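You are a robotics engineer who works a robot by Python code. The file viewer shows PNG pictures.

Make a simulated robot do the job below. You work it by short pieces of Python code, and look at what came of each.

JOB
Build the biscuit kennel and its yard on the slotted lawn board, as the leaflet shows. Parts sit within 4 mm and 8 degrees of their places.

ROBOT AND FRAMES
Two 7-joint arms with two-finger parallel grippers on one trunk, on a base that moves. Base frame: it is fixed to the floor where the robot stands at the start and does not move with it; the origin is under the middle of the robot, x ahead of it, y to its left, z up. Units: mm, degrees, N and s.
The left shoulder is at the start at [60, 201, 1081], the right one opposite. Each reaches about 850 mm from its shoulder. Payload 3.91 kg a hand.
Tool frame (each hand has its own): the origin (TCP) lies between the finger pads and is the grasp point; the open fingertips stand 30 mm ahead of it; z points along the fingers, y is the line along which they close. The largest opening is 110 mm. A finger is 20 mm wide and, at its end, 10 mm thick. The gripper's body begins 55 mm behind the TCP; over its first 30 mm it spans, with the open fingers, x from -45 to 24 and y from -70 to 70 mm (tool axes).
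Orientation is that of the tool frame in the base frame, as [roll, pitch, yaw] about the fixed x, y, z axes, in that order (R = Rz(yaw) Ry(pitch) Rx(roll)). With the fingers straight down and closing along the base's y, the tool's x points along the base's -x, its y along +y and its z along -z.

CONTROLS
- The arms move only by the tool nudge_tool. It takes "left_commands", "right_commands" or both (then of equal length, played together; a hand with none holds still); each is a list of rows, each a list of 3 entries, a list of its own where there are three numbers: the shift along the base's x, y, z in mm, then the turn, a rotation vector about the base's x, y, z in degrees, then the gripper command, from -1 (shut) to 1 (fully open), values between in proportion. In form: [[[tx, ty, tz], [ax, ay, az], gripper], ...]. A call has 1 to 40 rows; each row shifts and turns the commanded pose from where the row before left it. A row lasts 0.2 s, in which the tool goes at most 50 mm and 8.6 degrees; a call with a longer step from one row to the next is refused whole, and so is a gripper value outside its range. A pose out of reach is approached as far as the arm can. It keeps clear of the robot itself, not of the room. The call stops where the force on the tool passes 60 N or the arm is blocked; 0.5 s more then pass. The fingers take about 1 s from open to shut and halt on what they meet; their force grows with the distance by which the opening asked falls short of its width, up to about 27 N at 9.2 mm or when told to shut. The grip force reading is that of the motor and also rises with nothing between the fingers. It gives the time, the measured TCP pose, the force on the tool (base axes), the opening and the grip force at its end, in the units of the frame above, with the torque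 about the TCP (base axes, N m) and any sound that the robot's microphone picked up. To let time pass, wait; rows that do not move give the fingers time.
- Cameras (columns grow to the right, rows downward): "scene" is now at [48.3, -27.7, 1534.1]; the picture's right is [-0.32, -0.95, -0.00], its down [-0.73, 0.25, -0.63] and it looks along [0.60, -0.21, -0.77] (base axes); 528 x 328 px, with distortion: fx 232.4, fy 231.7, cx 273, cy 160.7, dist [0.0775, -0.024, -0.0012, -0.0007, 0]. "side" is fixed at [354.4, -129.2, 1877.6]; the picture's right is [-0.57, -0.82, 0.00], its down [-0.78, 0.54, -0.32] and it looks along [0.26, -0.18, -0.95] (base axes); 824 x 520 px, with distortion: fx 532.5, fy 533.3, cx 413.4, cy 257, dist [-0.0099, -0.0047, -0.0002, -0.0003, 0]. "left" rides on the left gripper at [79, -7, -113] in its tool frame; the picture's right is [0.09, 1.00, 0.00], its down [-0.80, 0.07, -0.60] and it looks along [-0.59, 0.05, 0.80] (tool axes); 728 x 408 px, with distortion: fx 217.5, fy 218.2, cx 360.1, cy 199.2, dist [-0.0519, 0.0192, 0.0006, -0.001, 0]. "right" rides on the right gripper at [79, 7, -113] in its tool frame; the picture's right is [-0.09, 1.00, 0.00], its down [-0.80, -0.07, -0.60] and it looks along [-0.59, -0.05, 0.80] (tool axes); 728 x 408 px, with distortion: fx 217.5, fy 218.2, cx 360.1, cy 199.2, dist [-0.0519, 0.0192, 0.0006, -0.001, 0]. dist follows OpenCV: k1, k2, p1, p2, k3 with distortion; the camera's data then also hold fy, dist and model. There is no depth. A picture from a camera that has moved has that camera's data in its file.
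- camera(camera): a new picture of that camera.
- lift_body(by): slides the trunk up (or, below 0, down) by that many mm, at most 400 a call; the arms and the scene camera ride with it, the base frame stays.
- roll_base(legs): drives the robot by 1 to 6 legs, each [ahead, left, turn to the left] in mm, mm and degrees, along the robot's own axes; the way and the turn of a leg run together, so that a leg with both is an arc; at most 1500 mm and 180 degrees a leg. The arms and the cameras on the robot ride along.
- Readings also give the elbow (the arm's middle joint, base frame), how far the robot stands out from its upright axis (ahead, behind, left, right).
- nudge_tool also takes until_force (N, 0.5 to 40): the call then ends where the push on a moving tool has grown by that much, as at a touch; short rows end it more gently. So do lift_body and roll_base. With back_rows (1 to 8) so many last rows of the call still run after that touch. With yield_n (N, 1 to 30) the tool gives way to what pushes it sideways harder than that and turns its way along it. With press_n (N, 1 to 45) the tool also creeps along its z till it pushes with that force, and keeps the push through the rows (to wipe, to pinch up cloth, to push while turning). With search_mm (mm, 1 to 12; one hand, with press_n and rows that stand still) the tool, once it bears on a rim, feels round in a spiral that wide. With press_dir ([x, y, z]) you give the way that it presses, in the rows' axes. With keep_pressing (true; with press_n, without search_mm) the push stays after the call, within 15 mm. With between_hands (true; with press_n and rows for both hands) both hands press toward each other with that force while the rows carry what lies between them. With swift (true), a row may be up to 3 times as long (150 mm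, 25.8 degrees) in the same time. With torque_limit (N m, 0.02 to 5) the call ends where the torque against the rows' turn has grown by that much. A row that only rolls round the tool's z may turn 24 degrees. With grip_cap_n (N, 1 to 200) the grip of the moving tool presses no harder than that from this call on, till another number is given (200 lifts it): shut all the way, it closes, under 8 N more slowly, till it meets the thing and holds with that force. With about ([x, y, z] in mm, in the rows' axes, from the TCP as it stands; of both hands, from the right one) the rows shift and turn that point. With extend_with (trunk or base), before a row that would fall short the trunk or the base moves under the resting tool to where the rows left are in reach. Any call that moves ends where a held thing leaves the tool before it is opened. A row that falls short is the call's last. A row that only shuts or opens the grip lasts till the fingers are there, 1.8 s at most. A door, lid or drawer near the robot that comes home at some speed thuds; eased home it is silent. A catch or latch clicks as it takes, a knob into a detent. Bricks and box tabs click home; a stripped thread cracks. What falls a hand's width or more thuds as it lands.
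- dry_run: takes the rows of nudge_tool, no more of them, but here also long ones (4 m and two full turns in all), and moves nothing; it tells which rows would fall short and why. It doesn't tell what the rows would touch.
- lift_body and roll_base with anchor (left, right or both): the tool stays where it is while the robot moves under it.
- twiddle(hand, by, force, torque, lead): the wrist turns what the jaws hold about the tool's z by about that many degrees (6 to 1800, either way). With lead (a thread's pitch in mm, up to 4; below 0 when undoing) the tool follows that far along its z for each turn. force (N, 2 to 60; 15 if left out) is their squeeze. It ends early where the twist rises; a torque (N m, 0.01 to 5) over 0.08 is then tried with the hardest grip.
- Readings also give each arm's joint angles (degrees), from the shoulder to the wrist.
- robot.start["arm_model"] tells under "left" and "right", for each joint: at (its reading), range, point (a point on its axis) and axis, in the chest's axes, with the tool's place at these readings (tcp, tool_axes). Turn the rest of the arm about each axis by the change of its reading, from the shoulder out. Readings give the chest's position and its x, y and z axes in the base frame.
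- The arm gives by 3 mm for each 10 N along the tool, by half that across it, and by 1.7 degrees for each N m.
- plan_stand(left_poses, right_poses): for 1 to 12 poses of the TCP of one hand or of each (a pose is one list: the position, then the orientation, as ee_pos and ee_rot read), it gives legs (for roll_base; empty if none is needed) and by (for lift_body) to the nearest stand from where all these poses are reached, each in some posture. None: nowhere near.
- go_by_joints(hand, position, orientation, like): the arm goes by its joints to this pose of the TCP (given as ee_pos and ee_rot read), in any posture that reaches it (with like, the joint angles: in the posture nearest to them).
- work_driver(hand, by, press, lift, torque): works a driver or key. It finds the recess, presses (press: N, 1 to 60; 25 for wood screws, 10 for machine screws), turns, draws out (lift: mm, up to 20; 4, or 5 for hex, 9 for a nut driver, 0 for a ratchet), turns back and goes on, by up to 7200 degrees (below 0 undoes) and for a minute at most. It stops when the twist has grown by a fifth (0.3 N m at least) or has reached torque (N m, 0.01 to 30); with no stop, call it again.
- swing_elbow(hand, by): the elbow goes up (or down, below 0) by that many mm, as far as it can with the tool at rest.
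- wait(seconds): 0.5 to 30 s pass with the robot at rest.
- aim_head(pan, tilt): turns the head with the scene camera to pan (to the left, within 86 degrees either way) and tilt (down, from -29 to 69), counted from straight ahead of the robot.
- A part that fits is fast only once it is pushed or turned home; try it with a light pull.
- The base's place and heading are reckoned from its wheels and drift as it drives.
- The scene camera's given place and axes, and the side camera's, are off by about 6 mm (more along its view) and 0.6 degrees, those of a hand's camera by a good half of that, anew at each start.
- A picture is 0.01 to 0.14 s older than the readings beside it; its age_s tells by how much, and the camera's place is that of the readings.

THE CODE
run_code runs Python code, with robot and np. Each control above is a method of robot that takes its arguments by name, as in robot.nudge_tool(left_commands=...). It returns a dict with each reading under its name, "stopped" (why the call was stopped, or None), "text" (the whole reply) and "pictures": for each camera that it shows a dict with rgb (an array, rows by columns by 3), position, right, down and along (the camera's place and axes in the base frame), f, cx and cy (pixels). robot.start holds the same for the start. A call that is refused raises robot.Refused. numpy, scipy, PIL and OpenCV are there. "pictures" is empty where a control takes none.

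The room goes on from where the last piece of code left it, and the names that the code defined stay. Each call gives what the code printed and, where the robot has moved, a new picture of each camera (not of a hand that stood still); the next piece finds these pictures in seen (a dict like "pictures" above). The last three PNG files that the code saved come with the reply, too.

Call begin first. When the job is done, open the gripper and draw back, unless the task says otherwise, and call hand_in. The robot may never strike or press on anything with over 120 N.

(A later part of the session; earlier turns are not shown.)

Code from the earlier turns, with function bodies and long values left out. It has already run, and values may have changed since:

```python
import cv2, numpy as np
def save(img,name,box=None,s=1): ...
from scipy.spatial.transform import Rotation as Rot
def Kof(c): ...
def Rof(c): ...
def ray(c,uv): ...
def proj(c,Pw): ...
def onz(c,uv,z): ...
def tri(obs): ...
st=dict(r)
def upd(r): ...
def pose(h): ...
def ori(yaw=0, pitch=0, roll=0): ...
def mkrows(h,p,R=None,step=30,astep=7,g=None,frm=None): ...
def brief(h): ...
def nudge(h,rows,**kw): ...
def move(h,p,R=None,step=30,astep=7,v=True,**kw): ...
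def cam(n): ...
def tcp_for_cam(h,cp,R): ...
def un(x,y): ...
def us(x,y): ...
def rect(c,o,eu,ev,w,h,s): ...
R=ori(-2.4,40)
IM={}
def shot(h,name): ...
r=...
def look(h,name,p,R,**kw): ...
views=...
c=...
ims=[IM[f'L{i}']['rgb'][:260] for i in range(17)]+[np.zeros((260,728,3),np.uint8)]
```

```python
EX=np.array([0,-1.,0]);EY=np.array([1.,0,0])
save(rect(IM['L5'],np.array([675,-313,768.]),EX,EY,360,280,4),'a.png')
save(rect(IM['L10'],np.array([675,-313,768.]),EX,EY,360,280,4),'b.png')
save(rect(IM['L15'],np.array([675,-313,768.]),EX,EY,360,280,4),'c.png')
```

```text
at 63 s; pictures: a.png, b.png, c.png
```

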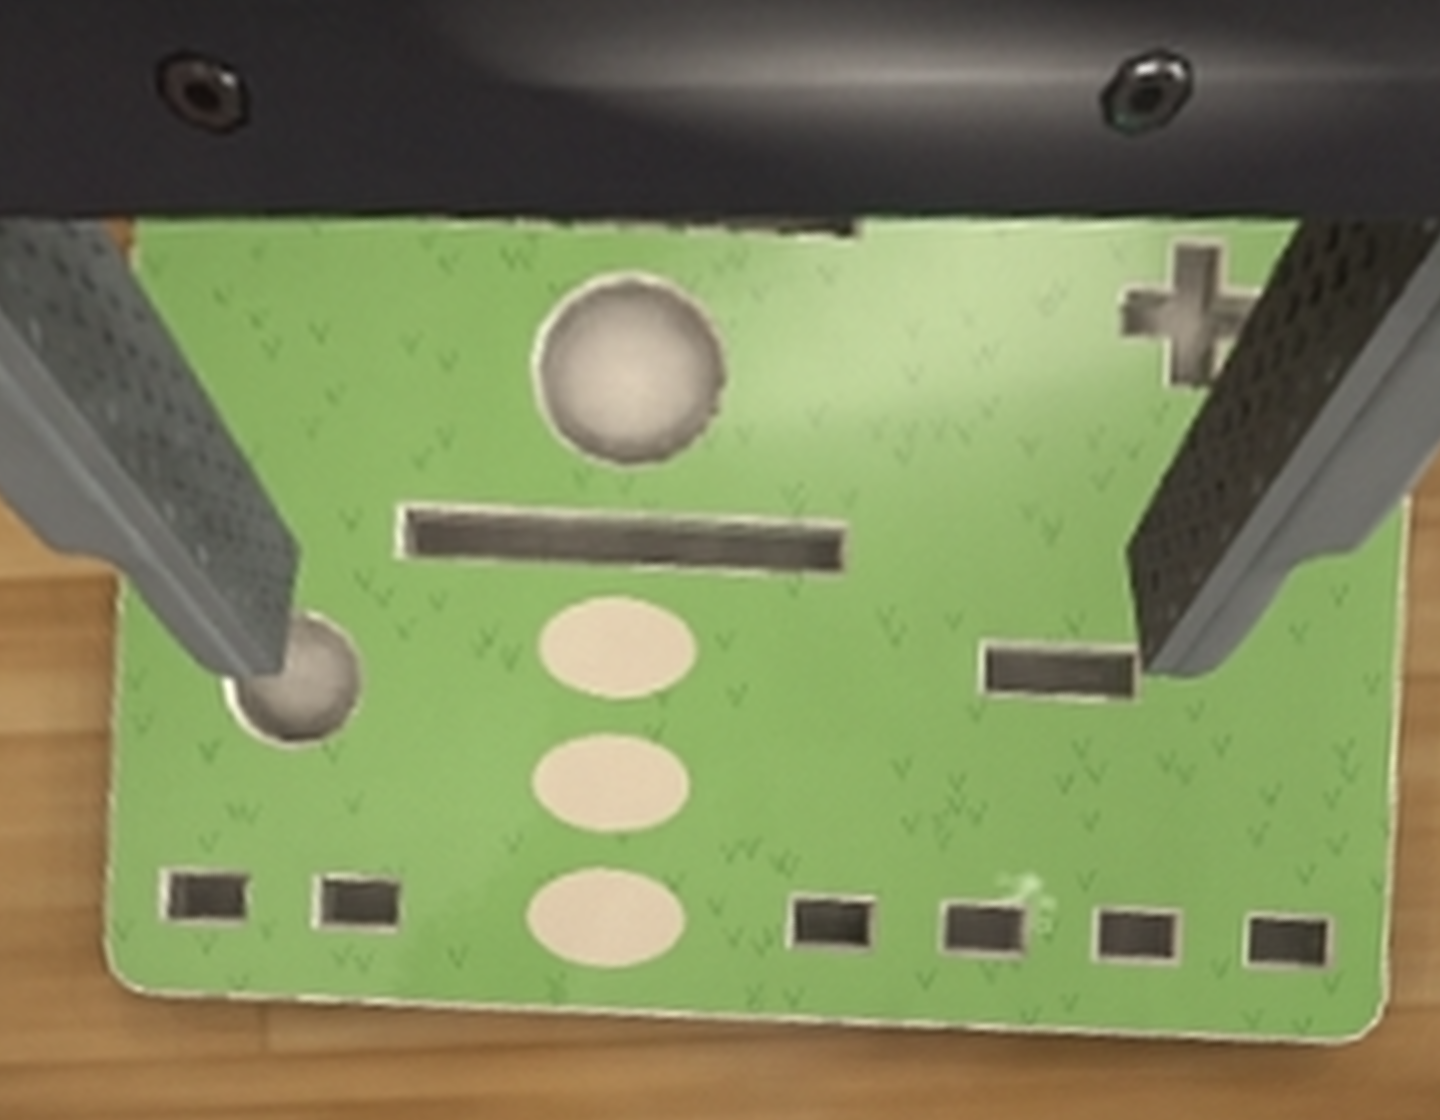

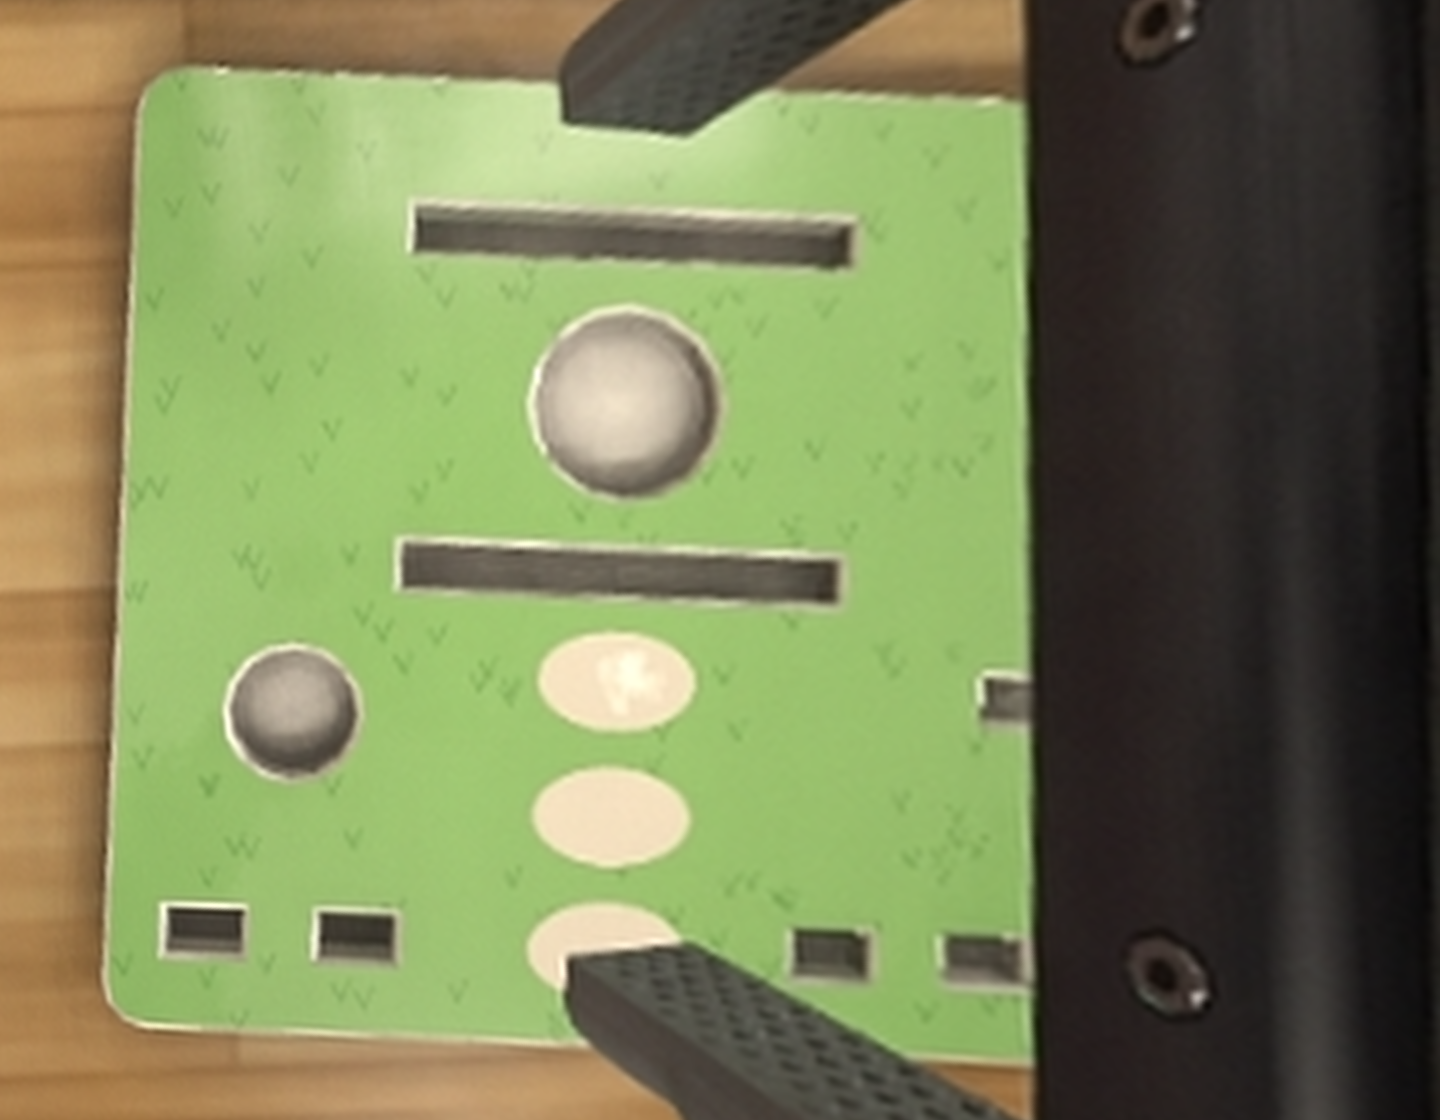

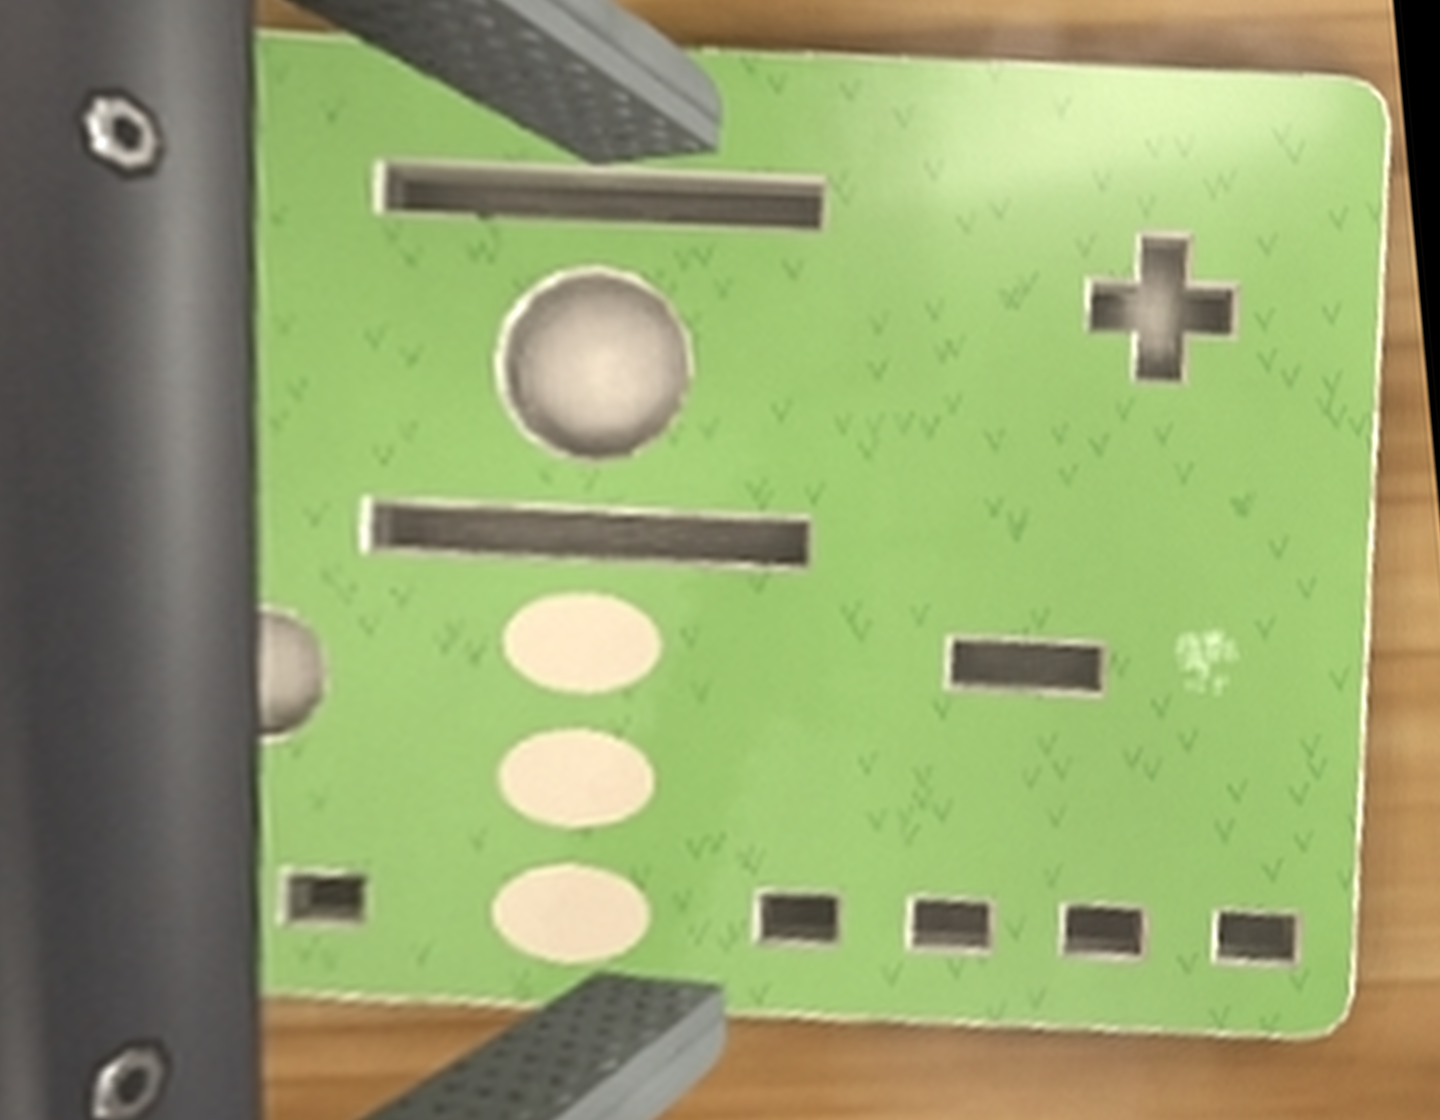

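```python
from scipy.optimize import least_squares
from scipy.ndimage import map_coordinates
np.set_printoptions(precision=2,suppress=True,linewidth=170)
th=np.radians(2.3)
def px2b(x,y):
    dx,dy=(x-764)/4,-(y-539)/4
    return [dx*np.cos(th)-dy*np.sin(th),dx*np.sin(th)+dy*np.cos(th)]
FE={'cush':['e',*px2b(629,369),24.2,24.2],'front':['r',*px2b(622,539),56.2,7],'back':['r',*px2b(636,203),56.2,7],
'e1':['e',*px2b(617,648),19.5,12.5],'e2':['e',*px2b(611,783),19.5,12.5],'e3':['e',*px2b(606,918),19.5,12.5],
'bowl':['e',*px2b(294,678),17,17],'dog':['r',*px2b(1059,671),20,7],'cross':['c',*px2b(1195,315),19,7]}
for i,q in enumerate([(205,897),(358,903),(832,922),(984,928),(1137,935),(1288,941)]): FE[f'f{i}']=['r',*px2b(*q),11,7]
def fe_samples(f):
    # rows: coefficient form  point=(u+ca*a+cb*b+c0, v+da*a+db*b+d0), normal
    t,u,v,a,b=f; out=[]
    if t=='e':
        for p in np.linspace(0,2*np.pi,36,endpoint=False):
            nn=np.array([np.cos(p)/a,np.sin(p)/b]);nn/=np.linalg.norm(nn)
            out.append([np.cos(p),0,0,0,np.sin(p),0,*nn])
    elif t=='r':
        for s in(-1,1):
            for x in np.linspace(-a+3.5,a-3.5,int(a/1.5)): out.append([0,0,x,0,s,0,0,s])
            for y in np.linspace(-b+3.5,b-3.5,4): out.append([s,0,0,0,0,y,s,0])
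    else:
        for s in(-1,1):
            for y in np.linspace(-b+3.5,b-3.5,4): out.append([s,0,0,0,0,y,s,0]);out.append([0,0,y,s,0,0,0,s])
            for s2 in(-1,1):
                for x in np.linspace(b+3.5,a-3.5,3): out.append([0,0,s2*x,0,s,0,0,s]);out.append([0,s,0,0,0,s2*x,s,0])
    return np.array(out)
FN=list(FE);SM=np.vstack([fe_samples(FE[k]) for k in FN]);SI=np.concatenate([[i]*len(fe_samples(FE[k])) for i,k in enumerate(FN)])
FP=np.array([FE[k][1:] for k in FN],float)
def model_pts(FP):
    f=FP[SI]
    return np.c_[f[:,0]+SM[:,0]*f[:,2]+SM[:,1]*f[:,3]+SM[:,2],f[:,1]+SM[:,3]*f[:,2]+SM[:,4]*f[:,3]+SM[:,5],np.zeros(len(f))]
NN=np.c_[SM[:,6:8],np.zeros(len(SM))]
def pj(c,X):
    z=np.maximum(X[:,2],1);x=X[:,0]/z;y=X[:,1]/z;k1,k2,p1,p2,k3=c['dist'];r2=x*x+y*y
    f=1+k1*r2+k2*r2*r2
    return np.c_[(x*f+2*p1*x*y+p2*(r2+2*x*x))*c['f']+c['cx'],(y*f+p1*(r2+2*y*y)+2*p2*x*y)*c['fy']+c['cy']]
def T4(R,t):
    T=np.eye(4);T[:3,:3]=R.as_matrix() if isinstance(R,Rot) else R;T[:3,3]=t;return T
def v2T(v): return T4(Rot.from_rotvec(v[:3],degrees=True),v[3:6])
def T2v(T): return np.r_[Rot.from_matrix(T[:3,:3]).as_rotvec(degrees=True),T[:3,3]]
def ap(T,X): return np.array(X,float)@T[:3,:3].T+T[:3,3]
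inv=np.linalg.inv
def Tcam(c): return T4(Rof(c).T,c['position'])
def Ttcp(c): return T4(c['tR'],c['tp'])
TB=T4(Rot.from_euler('z',-92.3,degrees=True),[675+21/4-4,-313-11+4,768])
GM={}
def gmask(h):
    m=np.zeros((408,728),np.uint8)
    pl={'left':[(0,408),(85,408),(85,390),(160,280),(158,262),(176,236),(200,215),(236,175),(262,154),(283,154),(284,190),(260,228),(440,238),(421,195),(424,166),(448,168),(462,190),(500,238),(517,252),(527,300),(585,390),(590,408)],
        'right':[(75,408),(160,300),(162,280),(182,240),(202,235),(238,190),(264,162),(282,162),(290,188),(266,238),(462,226),(434,178),(436,148),(458,148),(470,166),(490,172),(526,220),(548,230),(562,280),(660,408)]}[h]
    cv2.fillPoly(m,[np.array(pl,np.int32)],1);return m
GM={h:gmask(h) for h in('left','right')}
def edges(c,Tcb,FP,rng,skip=()):
    im=c['rgb'].astype(np.float32);g=im[...,1]-im[...,0]
    X=model_pts(FP);Xc=ap(Tcb,X);p=pj(c,Xc)
    tg=pj(c,ap(Tcb,X+np.c_[-NN[:,1],NN[:,0],NN[:,2]]*.5))-p
    nn=np.c_[tg[:,1],-tg[:,0]];nn/=np.linalg.norm(nn,axis=1,keepdims=True)+1e-9
    nn*=np.sign(((pj(c,ap(Tcb,X+NN*.5))-p)*nn).sum(1))[:,None]
    s=np.arange(-rng-3,rng+3.01,.25);H,W=g.shape;out=[]
    mk=GM.get(c.get('h'))
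    for i in range(len(X)):
        if FN[SI[i]] in skip or Xc[i,2]<30 or np.hypot(*Xc[i,:2])/Xc[i,2]>2: continue
        q=p[i]+s[:,None]*nn[i]
        if q.min()<1 or q[:,0].max()>W-2 or q[:,1].max()>H-2: continue
        if mk is not None and mk[q[:,1].astype(int),q[:,0].astype(int)].any(): continue
        pr=map_coordinates(g,[q[:,1],q[:,0]],order=1)
        d=pr[16:]-pr[:-16];d[:4]=0;d[-4:]=0;j=np.argmax(d)+8
        if j<12 or j>len(s)-13: continue
        lo=pr[j-12:j-7].mean();hi=pr[j+8:j+13].mean()
        if hi<14 or hi-lo<18 or lo>12 or lo<-32: continue
        w=np.clip((hi-pr[j-8:j+9])/(hi-lo),-.2,1.2);e=s[j-8]-.125+w.sum()*.25
        out.append([i,*(p[i]+e*nn[i]),*nn[i]])
    return np.array(out).reshape(-1,5)
def eres(c,Tcb,X,E):
    return ((pj(c,ap(Tcb,X[E[:,0].astype(int)]))-E[:,1:3])*E[:,3:5]).sum(1)
def fitview(c,Tcb,rngs=(8,6,4,2,2),skip=(),prior=0.02):
    X=model_pts(FP)
    for rng in rngs:
        E=edges(c,Tcb,FP,rng,skip)
        if len(E)<20: return Tcb,E,9
        so=least_squares(lambda v:np.r_[eres(c,v2T(v)@Tcb,X,E),v*prior*np.array([5,5,5,1,1,1])],np.zeros(6),loss='soft_l1' if rng>3 else 'cauchy',f_scale=.3)
        Tcb=v2T(so.x)@Tcb
    return Tcb,E,np.median(abs(so.fun))*1.48
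VL=[f'L{i}' for i in range(17)]
for k in VL:
    c=IM[k];c['Tcb'],c['E'],e=fitview(c,inv(Tcam(c))@TB)
    print(k,len(c['E']),round(e,2),T2v(Tcam(c)@c['Tcb']))
```

```text
L0 510 0.4 [  -0.17   -0.17  -92.32  679.97 -325.37  769.64]
L1 514 0.37 [  -0.13   -0.41  -92.3   680.96 -323.99  770.29]
L2 476 0.37 [  -0.15   -0.1   -92.25  679.6  -323.5   770.15]
L3 402 0.4 [   0.1    -0.19  -92.19  680.07 -323.3   770.61]
L4 420 0.37 [   0.09   -0.32  -92.36  679.9  -323.58  770.4 ]
L5 412 0.37 [  -0.34   -0.21  -92.3   680.15 -324.07  768.66]
L6 494 0.38 [  -0.16   -0.22  -92.27  675.48 -325.65  771.01]
L7 464 0.3 [   0.16   -0.33  -92.22  672.39 -323.58  769.59]
L8 415 0.33 [   0.33   -0.28  -92.19  670.03 -324.35  772.45]
L9 450 0.35 [  -0.05   -0.2   -92.2   672.17 -323.07  768.75]
L10 378 0.3 [  -0.09   -0.42  -92.23  671.86 -323.46  769.71]
L11 479 0.32 [   0.22   -0.51  -92.36  681.09 -320.09  770.49]
L12 466 0.29 [   0.85   -0.4   -92.42  679.9  -315.14  770.22]
L13 387 0.33 [   0.67   -0.47  -92.38  679.98 -316.18  770.3 ]
L14 448 0.31 [   0.39   -0.2   -92.35  680.69 -313.6   770.18]
L15 457 0.28 [  -0.17   -0.63  -92.26  681.5  -315.67  769.85]
L16 405 0.34 [  -0.04   -0.59  -92.31  680.01 -324.32  771.4 ]
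at 63 s; pictures: none, as the robot has not moved
```

```python
def ba_model(VL,its=3):
    global FP
    for it in range(its):
        FP0=FP.copy();nf=FP.size
        def f(v):
            F=FP0+v[:nf].reshape(-1,4);X=model_pts(F)
            r=[eres(IM[k],v2T(v[nf+6*i:nf+6*i+6])@IM[k]['Tcb'],X,IM[k]['E']) for i,k in enumerate(VL)]
            return np.concatenate(r+[v[:nf]*.3])
        so=least_squares(f,np.zeros(nf+6*len(VL)),loss='soft_l1',f_scale=.3,max_nfev=8)
        FP=FP0+so.x[:nf].reshape(-1,4)
        es=[]
        for i,k in enumerate(VL):
            c=IM[k];c['Tcb'],c['E'],e=fitview(c,v2T(so.x[nf+6*i:nf+6*i+6])@c['Tcb'],(2,2));es.append(e)
        print(np.array(es))
ba_model(VL,2)
for k,f in zip(FN,FP): print(k,f)
def handeye(VL,src,X0,v=True,TBfix=None):
    def parts(x):
        return X0@v2T(x[:6]),(TB@v2T(x[6:12]) if TBfix is None else TBfix),1+x[12]/100
    def f(x):
        Xh,B,s=parts(x);r=[]
        for k in VL:
            c=IM[k];Tb=c['Tcb'].copy();Tb[:3,3]*=s
            d=T2v(inv(src(c))@B@inv(Tb)@inv(Xh))
            r.append(d*np.array([5,5,5,1,1,1]))
        return np.r_[np.concatenate(r),x*1e-3,(x[12]*100 if TBfix is not None else 0)]
    so=least_squares(f,np.zeros(13))
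    res=so.fun[:6*len(VL)].reshape(-1,6)/np.array([5,5,5,1,1,1])
    if v: print('dX',so.x[:6],'B',T2v(parts(so.x)[1]),'scale',parts(so.x)[2].round(4),'\nrms',res.std(0))
    return parts(so.x),res
c=IM['L0'];XN={}
XN['left']=T4(Rot.from_matrix(np.mean([(inv(Ttcp(IM[k]))@Tcam(IM[k]))[:3,:3] for k in VL],0)),[79,-7,-113])
print(np.mean([(inv(Ttcp(IM[k]))@Tcam(IM[k]))[:3,3] for k in VL],0))
a1,r1=handeye(VL,Ttcp,XN['left'])
a2,r2=handeye(VL,lambda c:Tcam(c)@inv(XN['left']),XN['left'])
print(np.c_[r1,r2])
```

```text
[0.1  0.12 0.1  0.11 0.1  0.11 0.09 0.11 0.1  0.1  0.1  0.09 0.1  0.1  0.11 0.1  0.1 ]
[0.1  0.11 0.1  0.11 0.1  0.1  0.09 0.11 0.1  0.1  0.1  0.09 0.1  0.1  0.11 0.1  0.1 ]
cush [-35.48  40.5   24.52  24.57]
front [-35.47  -1.66  56.51   7.32]
back [-35.55  82.73  56.56   7.34]
e1 [-35.65 -28.69  19.46  12.37]
e2 [-35.63 -62.45  19.43  12.17]
e3 [-35.59 -96.03  19.43  12.17]
bowl [-115.82  -39.89   17.52   17.51]
dog [ 74.97 -29.76  20.4    7.33]
cross [105.05  60.57  19.37   7.31]
f0 [-135.95  -95.11   11.37    7.29]
f1 [-97.69 -95.09  11.37   7.29]
f2 [ 20.79 -95.02  11.4    7.33]
f3 [ 58.95 -94.95  11.33   7.29]
f4 [ 97.01 -94.95  11.3    7.28]
f5 [135.09 -94.92  11.35   7.33]
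[  78.27   -7.32 -111.97]
dX [ 0.    0.01  0.2   4.21 -3.08 -1.39] B [  -0.1    -0.05  -92.51  675.49 -319.53  770.61] scale 1.0005 
rms [0.07 0.13 0.07 0.54 0.58 0.56]
dX [-0.01 -0.03  0.26  4.63 -2.39 -2.4 ] B [  -0.08   -0.06  -92.59  675.86 -319.5   772.28] scale 0.9946 
rms [0.06 0.09 0.05 0.48 0.73 0.68]
[[ 0.05  0.03  0.02 -0.61 -0.22  0.73  0.06 -0.08 -0.02  0.02  1.46 -0.8 ]
 [ 0.05  0.08  0.14 -0.36 -0.78 -0.59 -0.05  0.12  0.    0.06 -0.31 -0.55]
 [ 0.03 -0.17  0.02  0.59 -1.13 -0.48  0.06 -0.07  0.07 -0.3   0.2  -0.18]
 [-0.04 -0.22  0.01  0.52  0.03  0.8  -0.06 -0.12  0.04  0.53 -0.29  0.41]
 [ 0.04 -0.    0.02 -0.27 -0.15 -0.17  0.04  0.02 -0.11 -0.27 -0.7  -0.12]
 [-0.01  0.17  0.04  0.33 -0.35  0.2   0.1   0.11 -0.06  0.01  0.63  0.38]
 [ 0.04  0.02 -0.   -0.74  0.22 -0.4  -0.02  0.06  0.   -0.31  0.03  0.42]
 [-0.1  -0.07 -0.12  0.41 -0.27  0.02 -0.01 -0.11 -0.04  0.34 -1.24 -0.67]
 [-0.03 -0.01 -0.02  0.22  0.88 -0.83  0.03  0.02  0.01  0.53  1.31  1.35]
 [-0.05 -0.15 -0.15  1.17  0.69  0.87 -0.08 -0.08  0.05 -0.2  -0.67 -1.42]
 [ 0.19  0.23  0.02 -0.04 -0.88 -0.83  0.01  0.16  0.02 -0.33 -0.24 -0.44]
 [-0.02  0.06  0.05 -0.02  1.14 -0.    0.04  0.   -0.04 -0.99 -0.33  0.36]
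 [-0.02  0.07 -0.08  0.27 -0.05  0.08 -0.06  0.05 -0.02  0.11 -0.68  0.09]
 [ 0.05  0.13 -0.03  0.35  0.04  0.65  0.01  0.01  0.07 -0.4  -0.17 -0.49]
 [ 0.    0.06 -0.06 -0.36  0.37 -0.61  0.08  0.06  0.02  1.3   0.15 -0.07]
 [-0.09 -0.2   0.05 -0.86  0.26  0.69 -0.02 -0.13 -0.07  0.03  1.16  0.62]
 [-0.1  -0.03  0.08 -0.6   0.19 -0.15 -0.12 -0.04  0.08 -0.12 -0.32  1.11]]
at 63 s; pictures: none, as the robot has not moved
```

```python
look('left','TL0',(640,-60,980),ori(0,0))
look('left','TL1',(600,30,980),ori(0,0))
look('left','TL2',(540,-20,950),ori(0,0))
views=[((660,-330,930),0,0),((620,-270,900),0,0),((620,-380,900),0,0),((690,-380,870),0,0),((690,-270,870),0,0),((640,-330,940),0,-20),((620,-330,900),0,-30),
((680,-320,920),45,0),((670,-310,930),90,0),((720,-340,880),90,0),((620,-310,880),90,0),((680,-380,930),90,-15),((680,-400,930),90,20),
((680,-320,920),-45,0),((670,-350,930),-90,0),((720,-360,880),-90,0),((620,-340,880),-90,0),((670,-330,930),-90,-15),((680,-330,950),0,15)]
for i,(p,y,pt) in enumerate(views):
    c=look('right',f'R{i}',p,ori(y,pt))
    print(i,c['tp']-p,c['q'])
save(IM['TL1']['rgb'][::-1,::-1],'a.png',(0,130,728,408),2)
```

```text
0 [-0.3  2.7  0.1] [-17.1, 50.8, 9.0, 85.4, -30.7, 56.6, 43.3]
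1 [-2.1 -1.9  0.6] [-24.7, 54.6, 7.9, 89.7, -31.6, 50.8, 52.7]
2 [1.8 0.3 0.7] [-12.4, 46.1, 7.3, 99.0, -34.1, 47.1, 43.4]
3 [-0.1 -2.6 -1.9] [-9.6, 56.2, 6.7, 83.6, -33.6, 50.3, 37.4]
4 [-1.2  1.4  1.6] [-20.8, 65.1, 7.6, 72.1, -30.6, 55.6, 44.8]
5 [0.6 0.7 0.3] [-12.8, 57.5, 13.9, 72.6, -21.5, 79.2, 35.7]
6 [ 0.3 -0.6 -0.1] [-10.7, 64.3, 13.8, 69.9, -18.5, 83.3, 33.9]
7 [ 0.1 -0.6 -0.2] [-11.3, 55.9, 18.3, 80.1, -39.3, 60.6, 2.0]
8 [ 0.3  1.2 -0.8] [-7.8, 56.7, 27.4, 80.8, -46.0, 65.1, -37.1]
9 [-0.6 -0.9 -0.1] [-2.8, 64.2, 26.3, 72.4, -49.2, 63.2, -44.5]
10 [ 1.2 -0.9  0.6] [-8.0, 56.8, 24.4, 93.5, -50.6, 54.2, -28.0]
11 [ 1.5 -1.2  0.2] [-8.6, 55.6, 21.3, 80.4, -51.8, 73.3, -38.6]
12 [-2.3  0.4  0. ] [17.5, 50.2, 36.7, 89.3, -35.5, 52.9, -58.9]
13 [1.5 0.9 0.3] [-26.3, 54.8, -5.6, 79.5, -17.6, 55.1, 78.5]
14 [-1.6  1.8 -0.4] [-31.3, 51.0, -17.2, 85.2, -6.9, 51.9, 113.9]
15 [ 2.2 -0.7 -1.1] [-24.1, 61.2, -15.4, 73.2, -7.1, 52.1, 110.3]
16 [ 0.9 -0.7  1.4] [-34.4, 52.8, -17.9, 96.7, -7.3, 39.8, 118.0]
17 [-1.1 -0.7  0.3] [-21.3, 48.1, -7.5, 88.0, 1.2, 45.5, 105.2]
18 [ 0.2  1.  -0.2] [-25.6, 45.5, -0.9, 93.1, -36.8, 41.3, 50.0]
at 111 s; pictures: scene, right, left, side, a.png
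```

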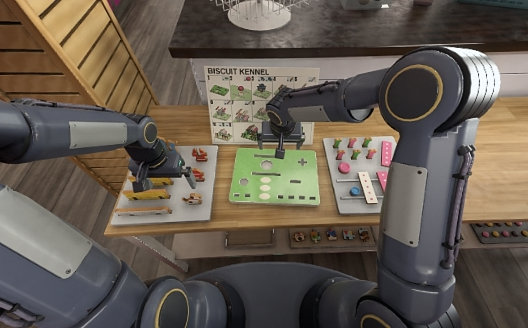

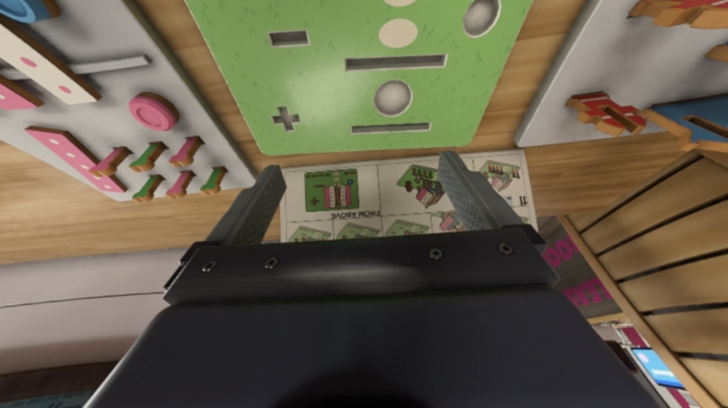

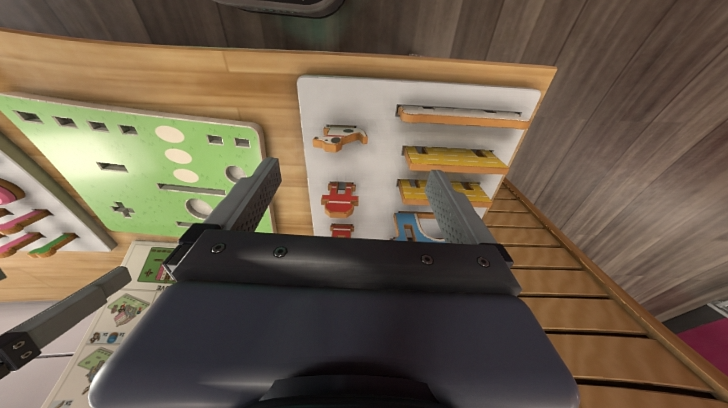

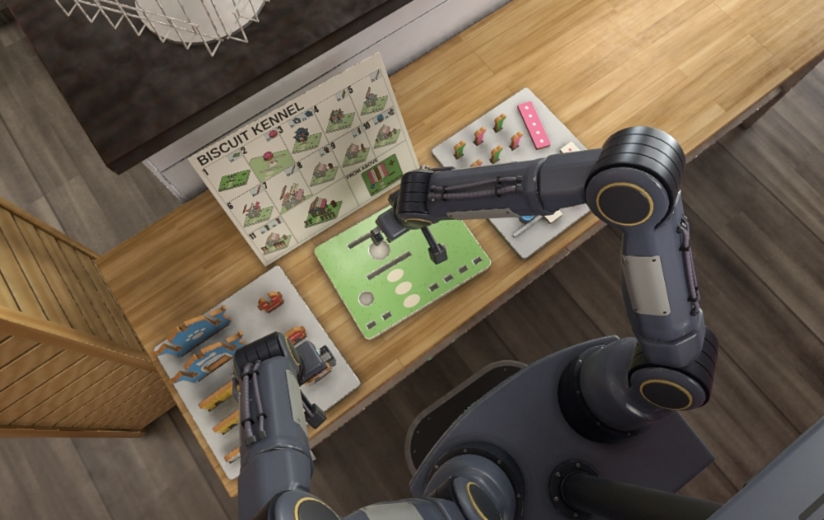

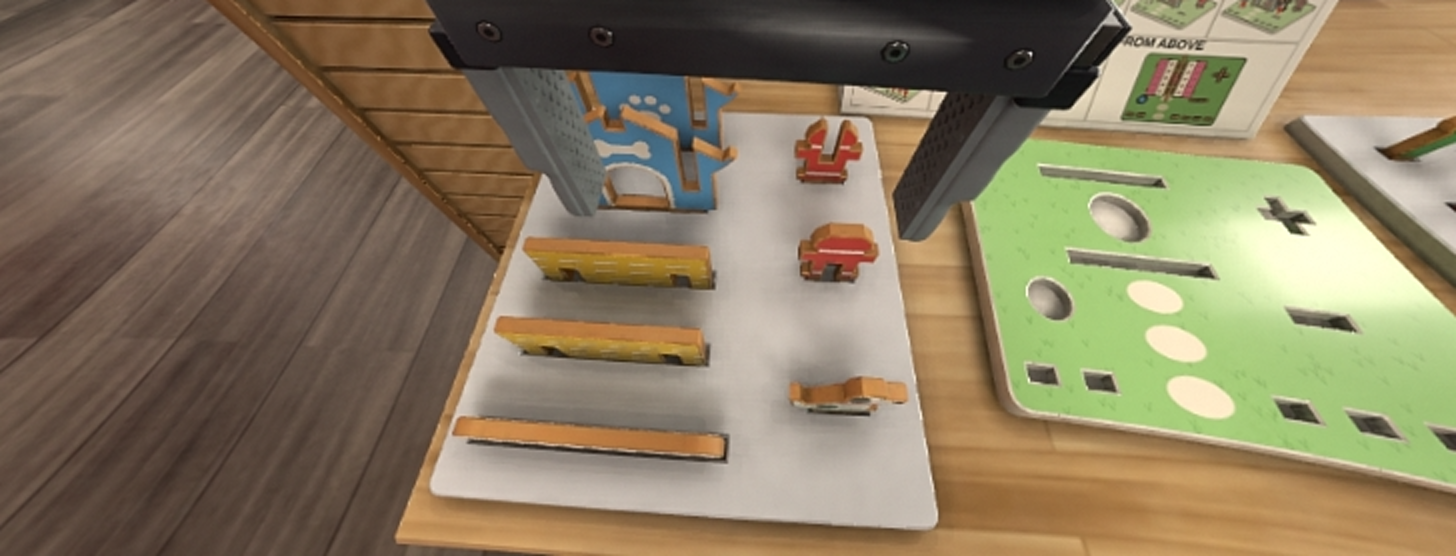

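```python
TB=a1[1]
VR=[f'R{i}' for i in range(19)]
for k in VR:
    c=IM[k];c['Tcb'],c['E'],e=fitview(c,inv(Tcam(c))@TB)
    print(k,len(c['E']),round(e,2),end='; ')
XN['right']=T4(Rot.from_matrix(np.mean([(inv(Ttcp(IM[k]))@Tcam(IM[k]))[:3,:3] for k in VR],0)),np.mean([(inv(Ttcp(IM[k]))@Tcam(IM[k]))[:3,3] for k in VR],0))
XN['left'][:3,3]=np.mean([(inv(Ttcp(IM[k]))@Tcam(IM[k]))[:3,3] for k in VL],0)
print(XN['right'][:3,3])
def Tavg(c):
    A=Ttcp(c);B=Tcam(c)@inv(XN[c['h']]);return A@v2T(T2v(inv(A)@B)/2)
for h,V in(('left',VL),('right',VR)):
    for src in(Ttcp,lambda c:Tcam(c)@inv(XN[c['h']]),Tavg): a,r_=handeye(V,src,XN[h])
print(r_)
```

```text
R0 529 0.13; R1 499 0.12; R2 468 0.14; R3 315 0.13; R4 401 0.14; R5 426 0.12; R6 308 0.13; R7 448 0.12; R8 471 0.13; R9 387 0.15; R10 436 0.12; R11 363 0.13; R12 525 0.14; R13 463 0.1; R14 440 0.12; R15 339 0.12; R16 394 0.14; R17 523 0.13; R18 335 0.13; [  78.63    7.47 -112.65]
dX [ 0.    0.01  0.2   4.59 -3.03 -2.62] B [  -0.1    -0.05  -92.51  675.49 -319.53  770.61] scale 1.0005 
rms [0.07 0.13 0.07 0.54 0.58 0.56]
dX [-0.01 -0.03  0.26  4.63 -2.39 -2.4 ] B [  -0.08   -0.06  -92.59  675.86 -319.5   772.28] scale 0.9946 
rms [0.06 0.09 0.05 0.48 0.73 0.68]
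dX [-0.   -0.01  0.23  4.61 -2.71 -2.51] B [  -0.09   -0.06  -92.55  675.67 -319.52  771.45] scale 0.9976 
rms [0.05 0.1  0.04 0.36 0.49 0.37]
dX [-0.91  0.05  0.01  0.1  -2.19  6.16] B [  -0.09   -0.01  -92.53  675.71 -319.31  772.46] scale 0.9963 
rms [0.09 0.1  0.04 0.62 0.69 0.47]
dX [-0.92 -0.02  0.11  0.71 -3.88  7.97] B [  -0.08   -0.04  -92.66  675.01 -318.52  770.09] scale 0.996 
rms [0.06 0.07 0.05 0.72 0.61 0.66]
dX [-0.91  0.02  0.06  0.41 -3.03  7.06] B [  -0.09   -0.02  -92.59  675.36 -318.91  771.28] scale 0.9962 
rms [0.06 0.07 0.03 0.46 0.58 0.45]
[[ 0.04  0.01 -0.02 -0.18 -0.83 -0.01]
 [-0.04  0.18 -0.07 -0.94 -0.07 -0.53]
 [ 0.02 -0.    0.03  0.28  0.22  0.13]
 [ 0.02 -0.1   0.03  0.71  0.81 -0.21]
 [ 0.05  0.09 -0.01 -0.83  0.17  0.24]
 [ 0.02 -0.04  0.01 -0.18 -0.15  0.38]
 [ 0.19  0.09  0.04  0.12  0.84  0.28]
 [ 0.02 -0.01 -0.   -0.23 -0.15  0.07]
 [ 0.01 -0.09 -0.02  0.71  0.15 -0.12]
 [-0.    0.07  0.05  0.57 -0.15 -1.08]
 [ 0.03  0.01 -0.01 -0.7   0.32  0.37]
 [-0.01 -0.14  0.02  0.24  0.85  0.75]
 [-0.08 -0.06  0.03 -0.14 -1.24 -0.13]
 [-0.    0.01  0.03  0.27  0.05 -0.26]
 [-0.14 -0.01 -0.03 -0.06  0.41 -0.05]
 [-0.05  0.02 -0.05  0.05 -0.3  -0.32]
 [-0.05 -0.08 -0.    0.2  -1.17  0.94]
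 [-0.    0.04  0.02 -0.25  0.44 -0.47]
 [-0.04  0.01 -0.02  0.32 -0.18  0.03]]
at 111 s; pictures: none, as the robot has not moved
```

```python
FP=FP*0.997
for k in VL+VR:
    IM[k]['Tcb'][:3,3]*=0.997
TB=T4(Rot.from_euler('z',-92.57,degrees=True),[675.5,-319.2,771.35])
XC={}
for h,V in(('left',VL),('right',VR)):
    a,r_=handeye(V,Tavg,XN[h],TBfix=TB);XC[h]=a[0];print(h,XC[h][:3,3])
def setT(c,T):
    d=dict(c);d['position']=T[:3,3].copy();d['right'],d['down'],d['along']=T[:3,0].copy(),T[:3,1].copy(),T[:3,2].copy();return d
def cal(c,board=False,skip=()):
    if isinstance(c,str): c=IM[c]
    T=Tavg(c)@XC[c['h']]
    if board:
        Tcb,E,e=fitview(c,inv(T)@TB,(3,2,2),skip,prior=.3)
        T2=TB@inv(Tcb);print('pnp n',len(E),'e',round(e,2),'shift',(T2@inv(XC[c['h']]))[:3,3]-(T@inv(XC[c['h']]))[:3,3],T2v(T2@inv(T))[:3]);T=T2
    d=setT(c,T);d['Tt']=T@inv(XC[c['h']]);return d
def draw(c,polys,box=None,s=4,flip=True,closed=True):
    im=c['rgb']
    if box is None:
        allp=np.vstack([proj(c,p) for p in polys]);x0,y0=np.floor(allp.min(0)-20);x1,y1=np.ceil(allp.max(0)+20)
        box=(int(max(x0,0)),int(max(y0,0)),int(min(x1,im.shape[1])),int(min(y1,im.shape[0])))
    x0,y0,x1,y1=box
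    o=cv2.resize(im[y0:y1,x0:x1],None,fx=s,fy=s,interpolation=cv2.INTER_CUBIC)
    cols=[(255,0,0),(0,0,255),(255,255,0),(0,255,255),(255,0,255)]
    for i,p in enumerate(polys):
        q=((proj(c,p)-[x0,y0]+.5)*s-.5)
        if len(q)==1: cv2.drawMarker(o,tuple(int(v) for v in q[0].round()),cols[i%5],cv2.MARKER_CROSS,12,1)
        else: cv2.polylines(o,[(q*16).round().astype(np.int32)],closed,cols[i%5],1,cv2.LINE_AA,4)
    return o[::-1,::-1].copy() if flip else o
ims=[]
for k in('L0','R0'):
    c=cal(k);ps=[ap(c['Tt'],[[-10,s*55,-30],[-10,s*55,30],[10,s*55,30],[10,s*55,-30]]) for s in(-1,1)]
    ims.append(draw(c,ps,(200,130,520,250),5))
save(np.vstack(ims),'a.png')
```

```text
dX [-0.02  0.02  0.27  4.6  -2.92 -2.37] B [  -0.     -0.    -92.57  675.5  -319.2   771.35] scale 1.0 
rms [0.07 0.12 0.04 0.36 0.53 0.39]
left [  82.42   -3.07 -112.15]
dX [-0.94  0.06  0.06  0.08 -2.99  6.82] B [  -0.     -0.    -92.57  675.5  -319.2   771.35] scale 1.0 
rms [0.07 0.09 0.03 0.58 0.6  0.49]
right [  76.98    7.41 -105.39]
at 111 s; pictures: a.png
```

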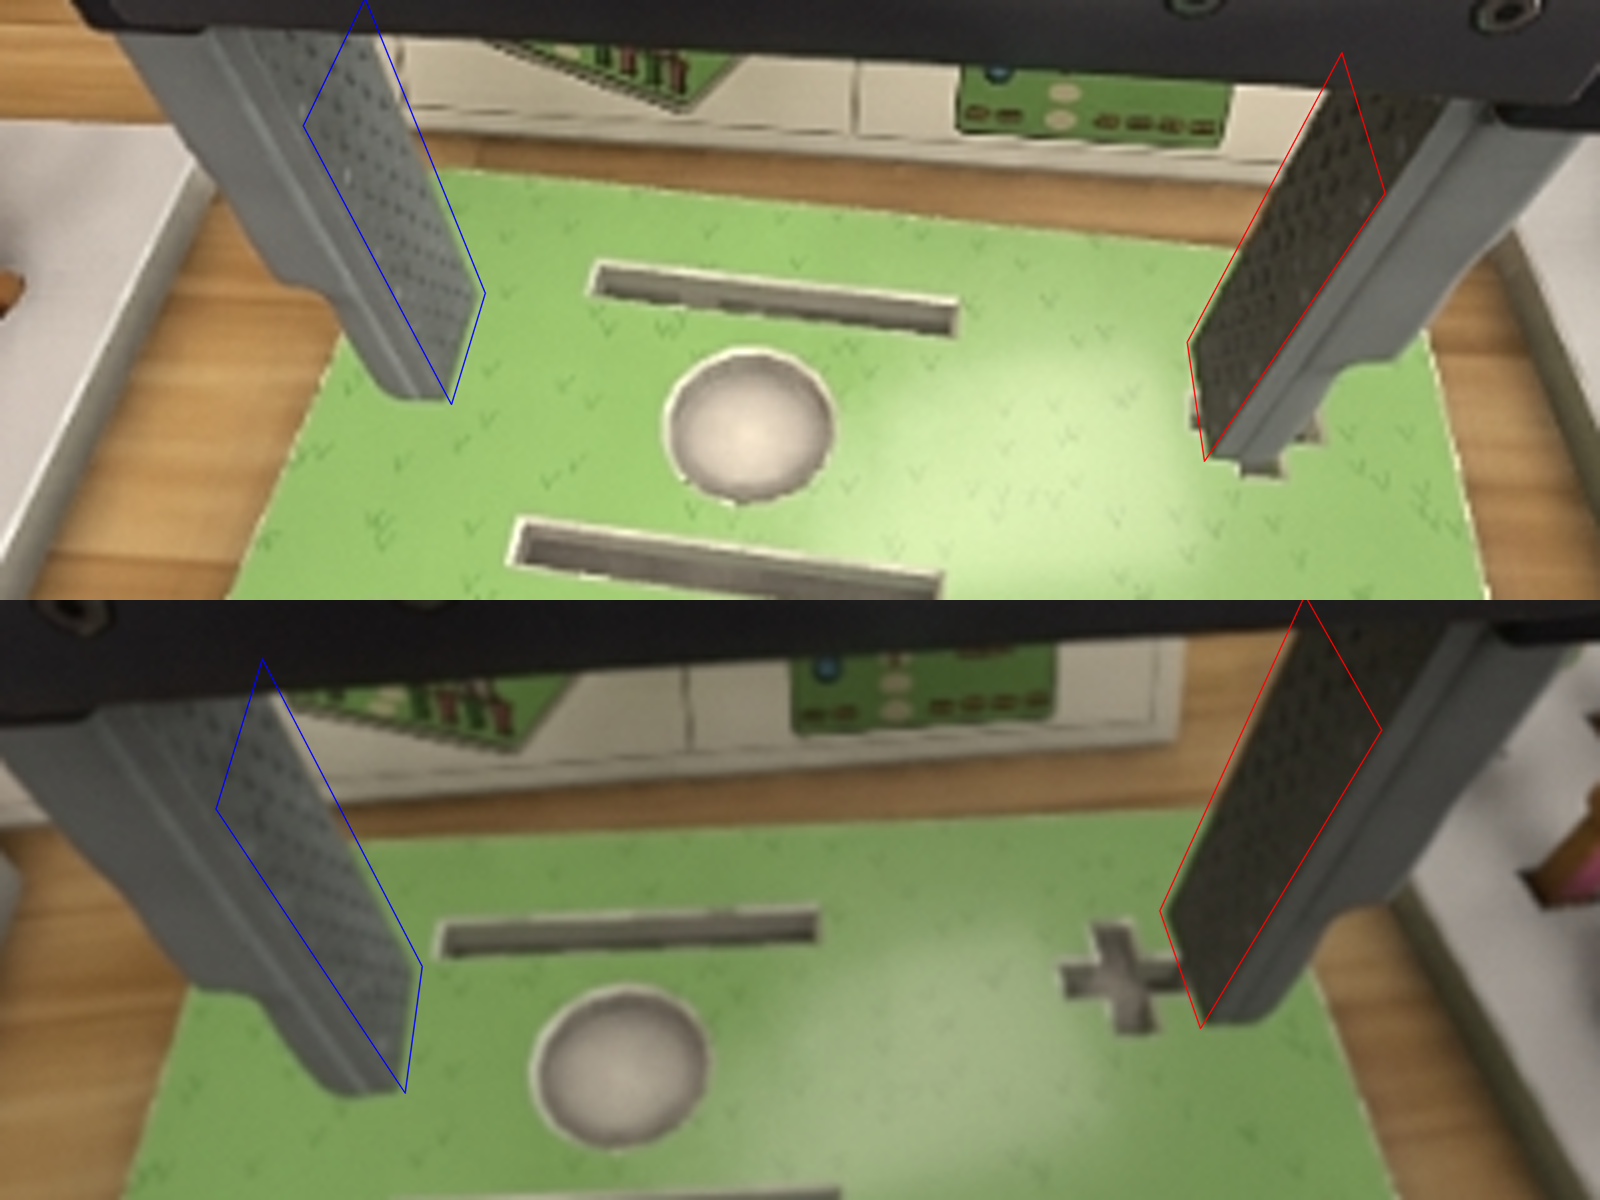

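```python
look('right','TR0',(680,-560,900),ori(0,0))
look('right','TR1',(720,-640,890),ori(0,0))
look('right','TR2',(600,-660,890),ori(0,0))
look('right','TR3',(660,-740,890),ori(0,0))
look('right','TR4',(660,-640,900),ori(90,0))
look('right','TR5',(750,-600,900),ori(90,0))
look('right','TR6',(690,-640,900),ori(-60,0))
look('right','TR7',(700,-680,960),ori(0,-15))
save(np.vstack([IM[k]['rgb'][::-1,::-1][160:] for k in('TR0','TR1','TR2')]),'a.png',None,2)
save(np.vstack([IM[k]['rgb'][::-1,::-1][160:] for k in('TR3','TR4','TR5')]),'b.png',None,2)
save(rect(cal('TR7'),np.array([670,-680,771.]),EX,EY,360,360,3),'c.png')
```

```text
at 133 s; pictures: scene, right, side, a.png, b.png, c.png
```

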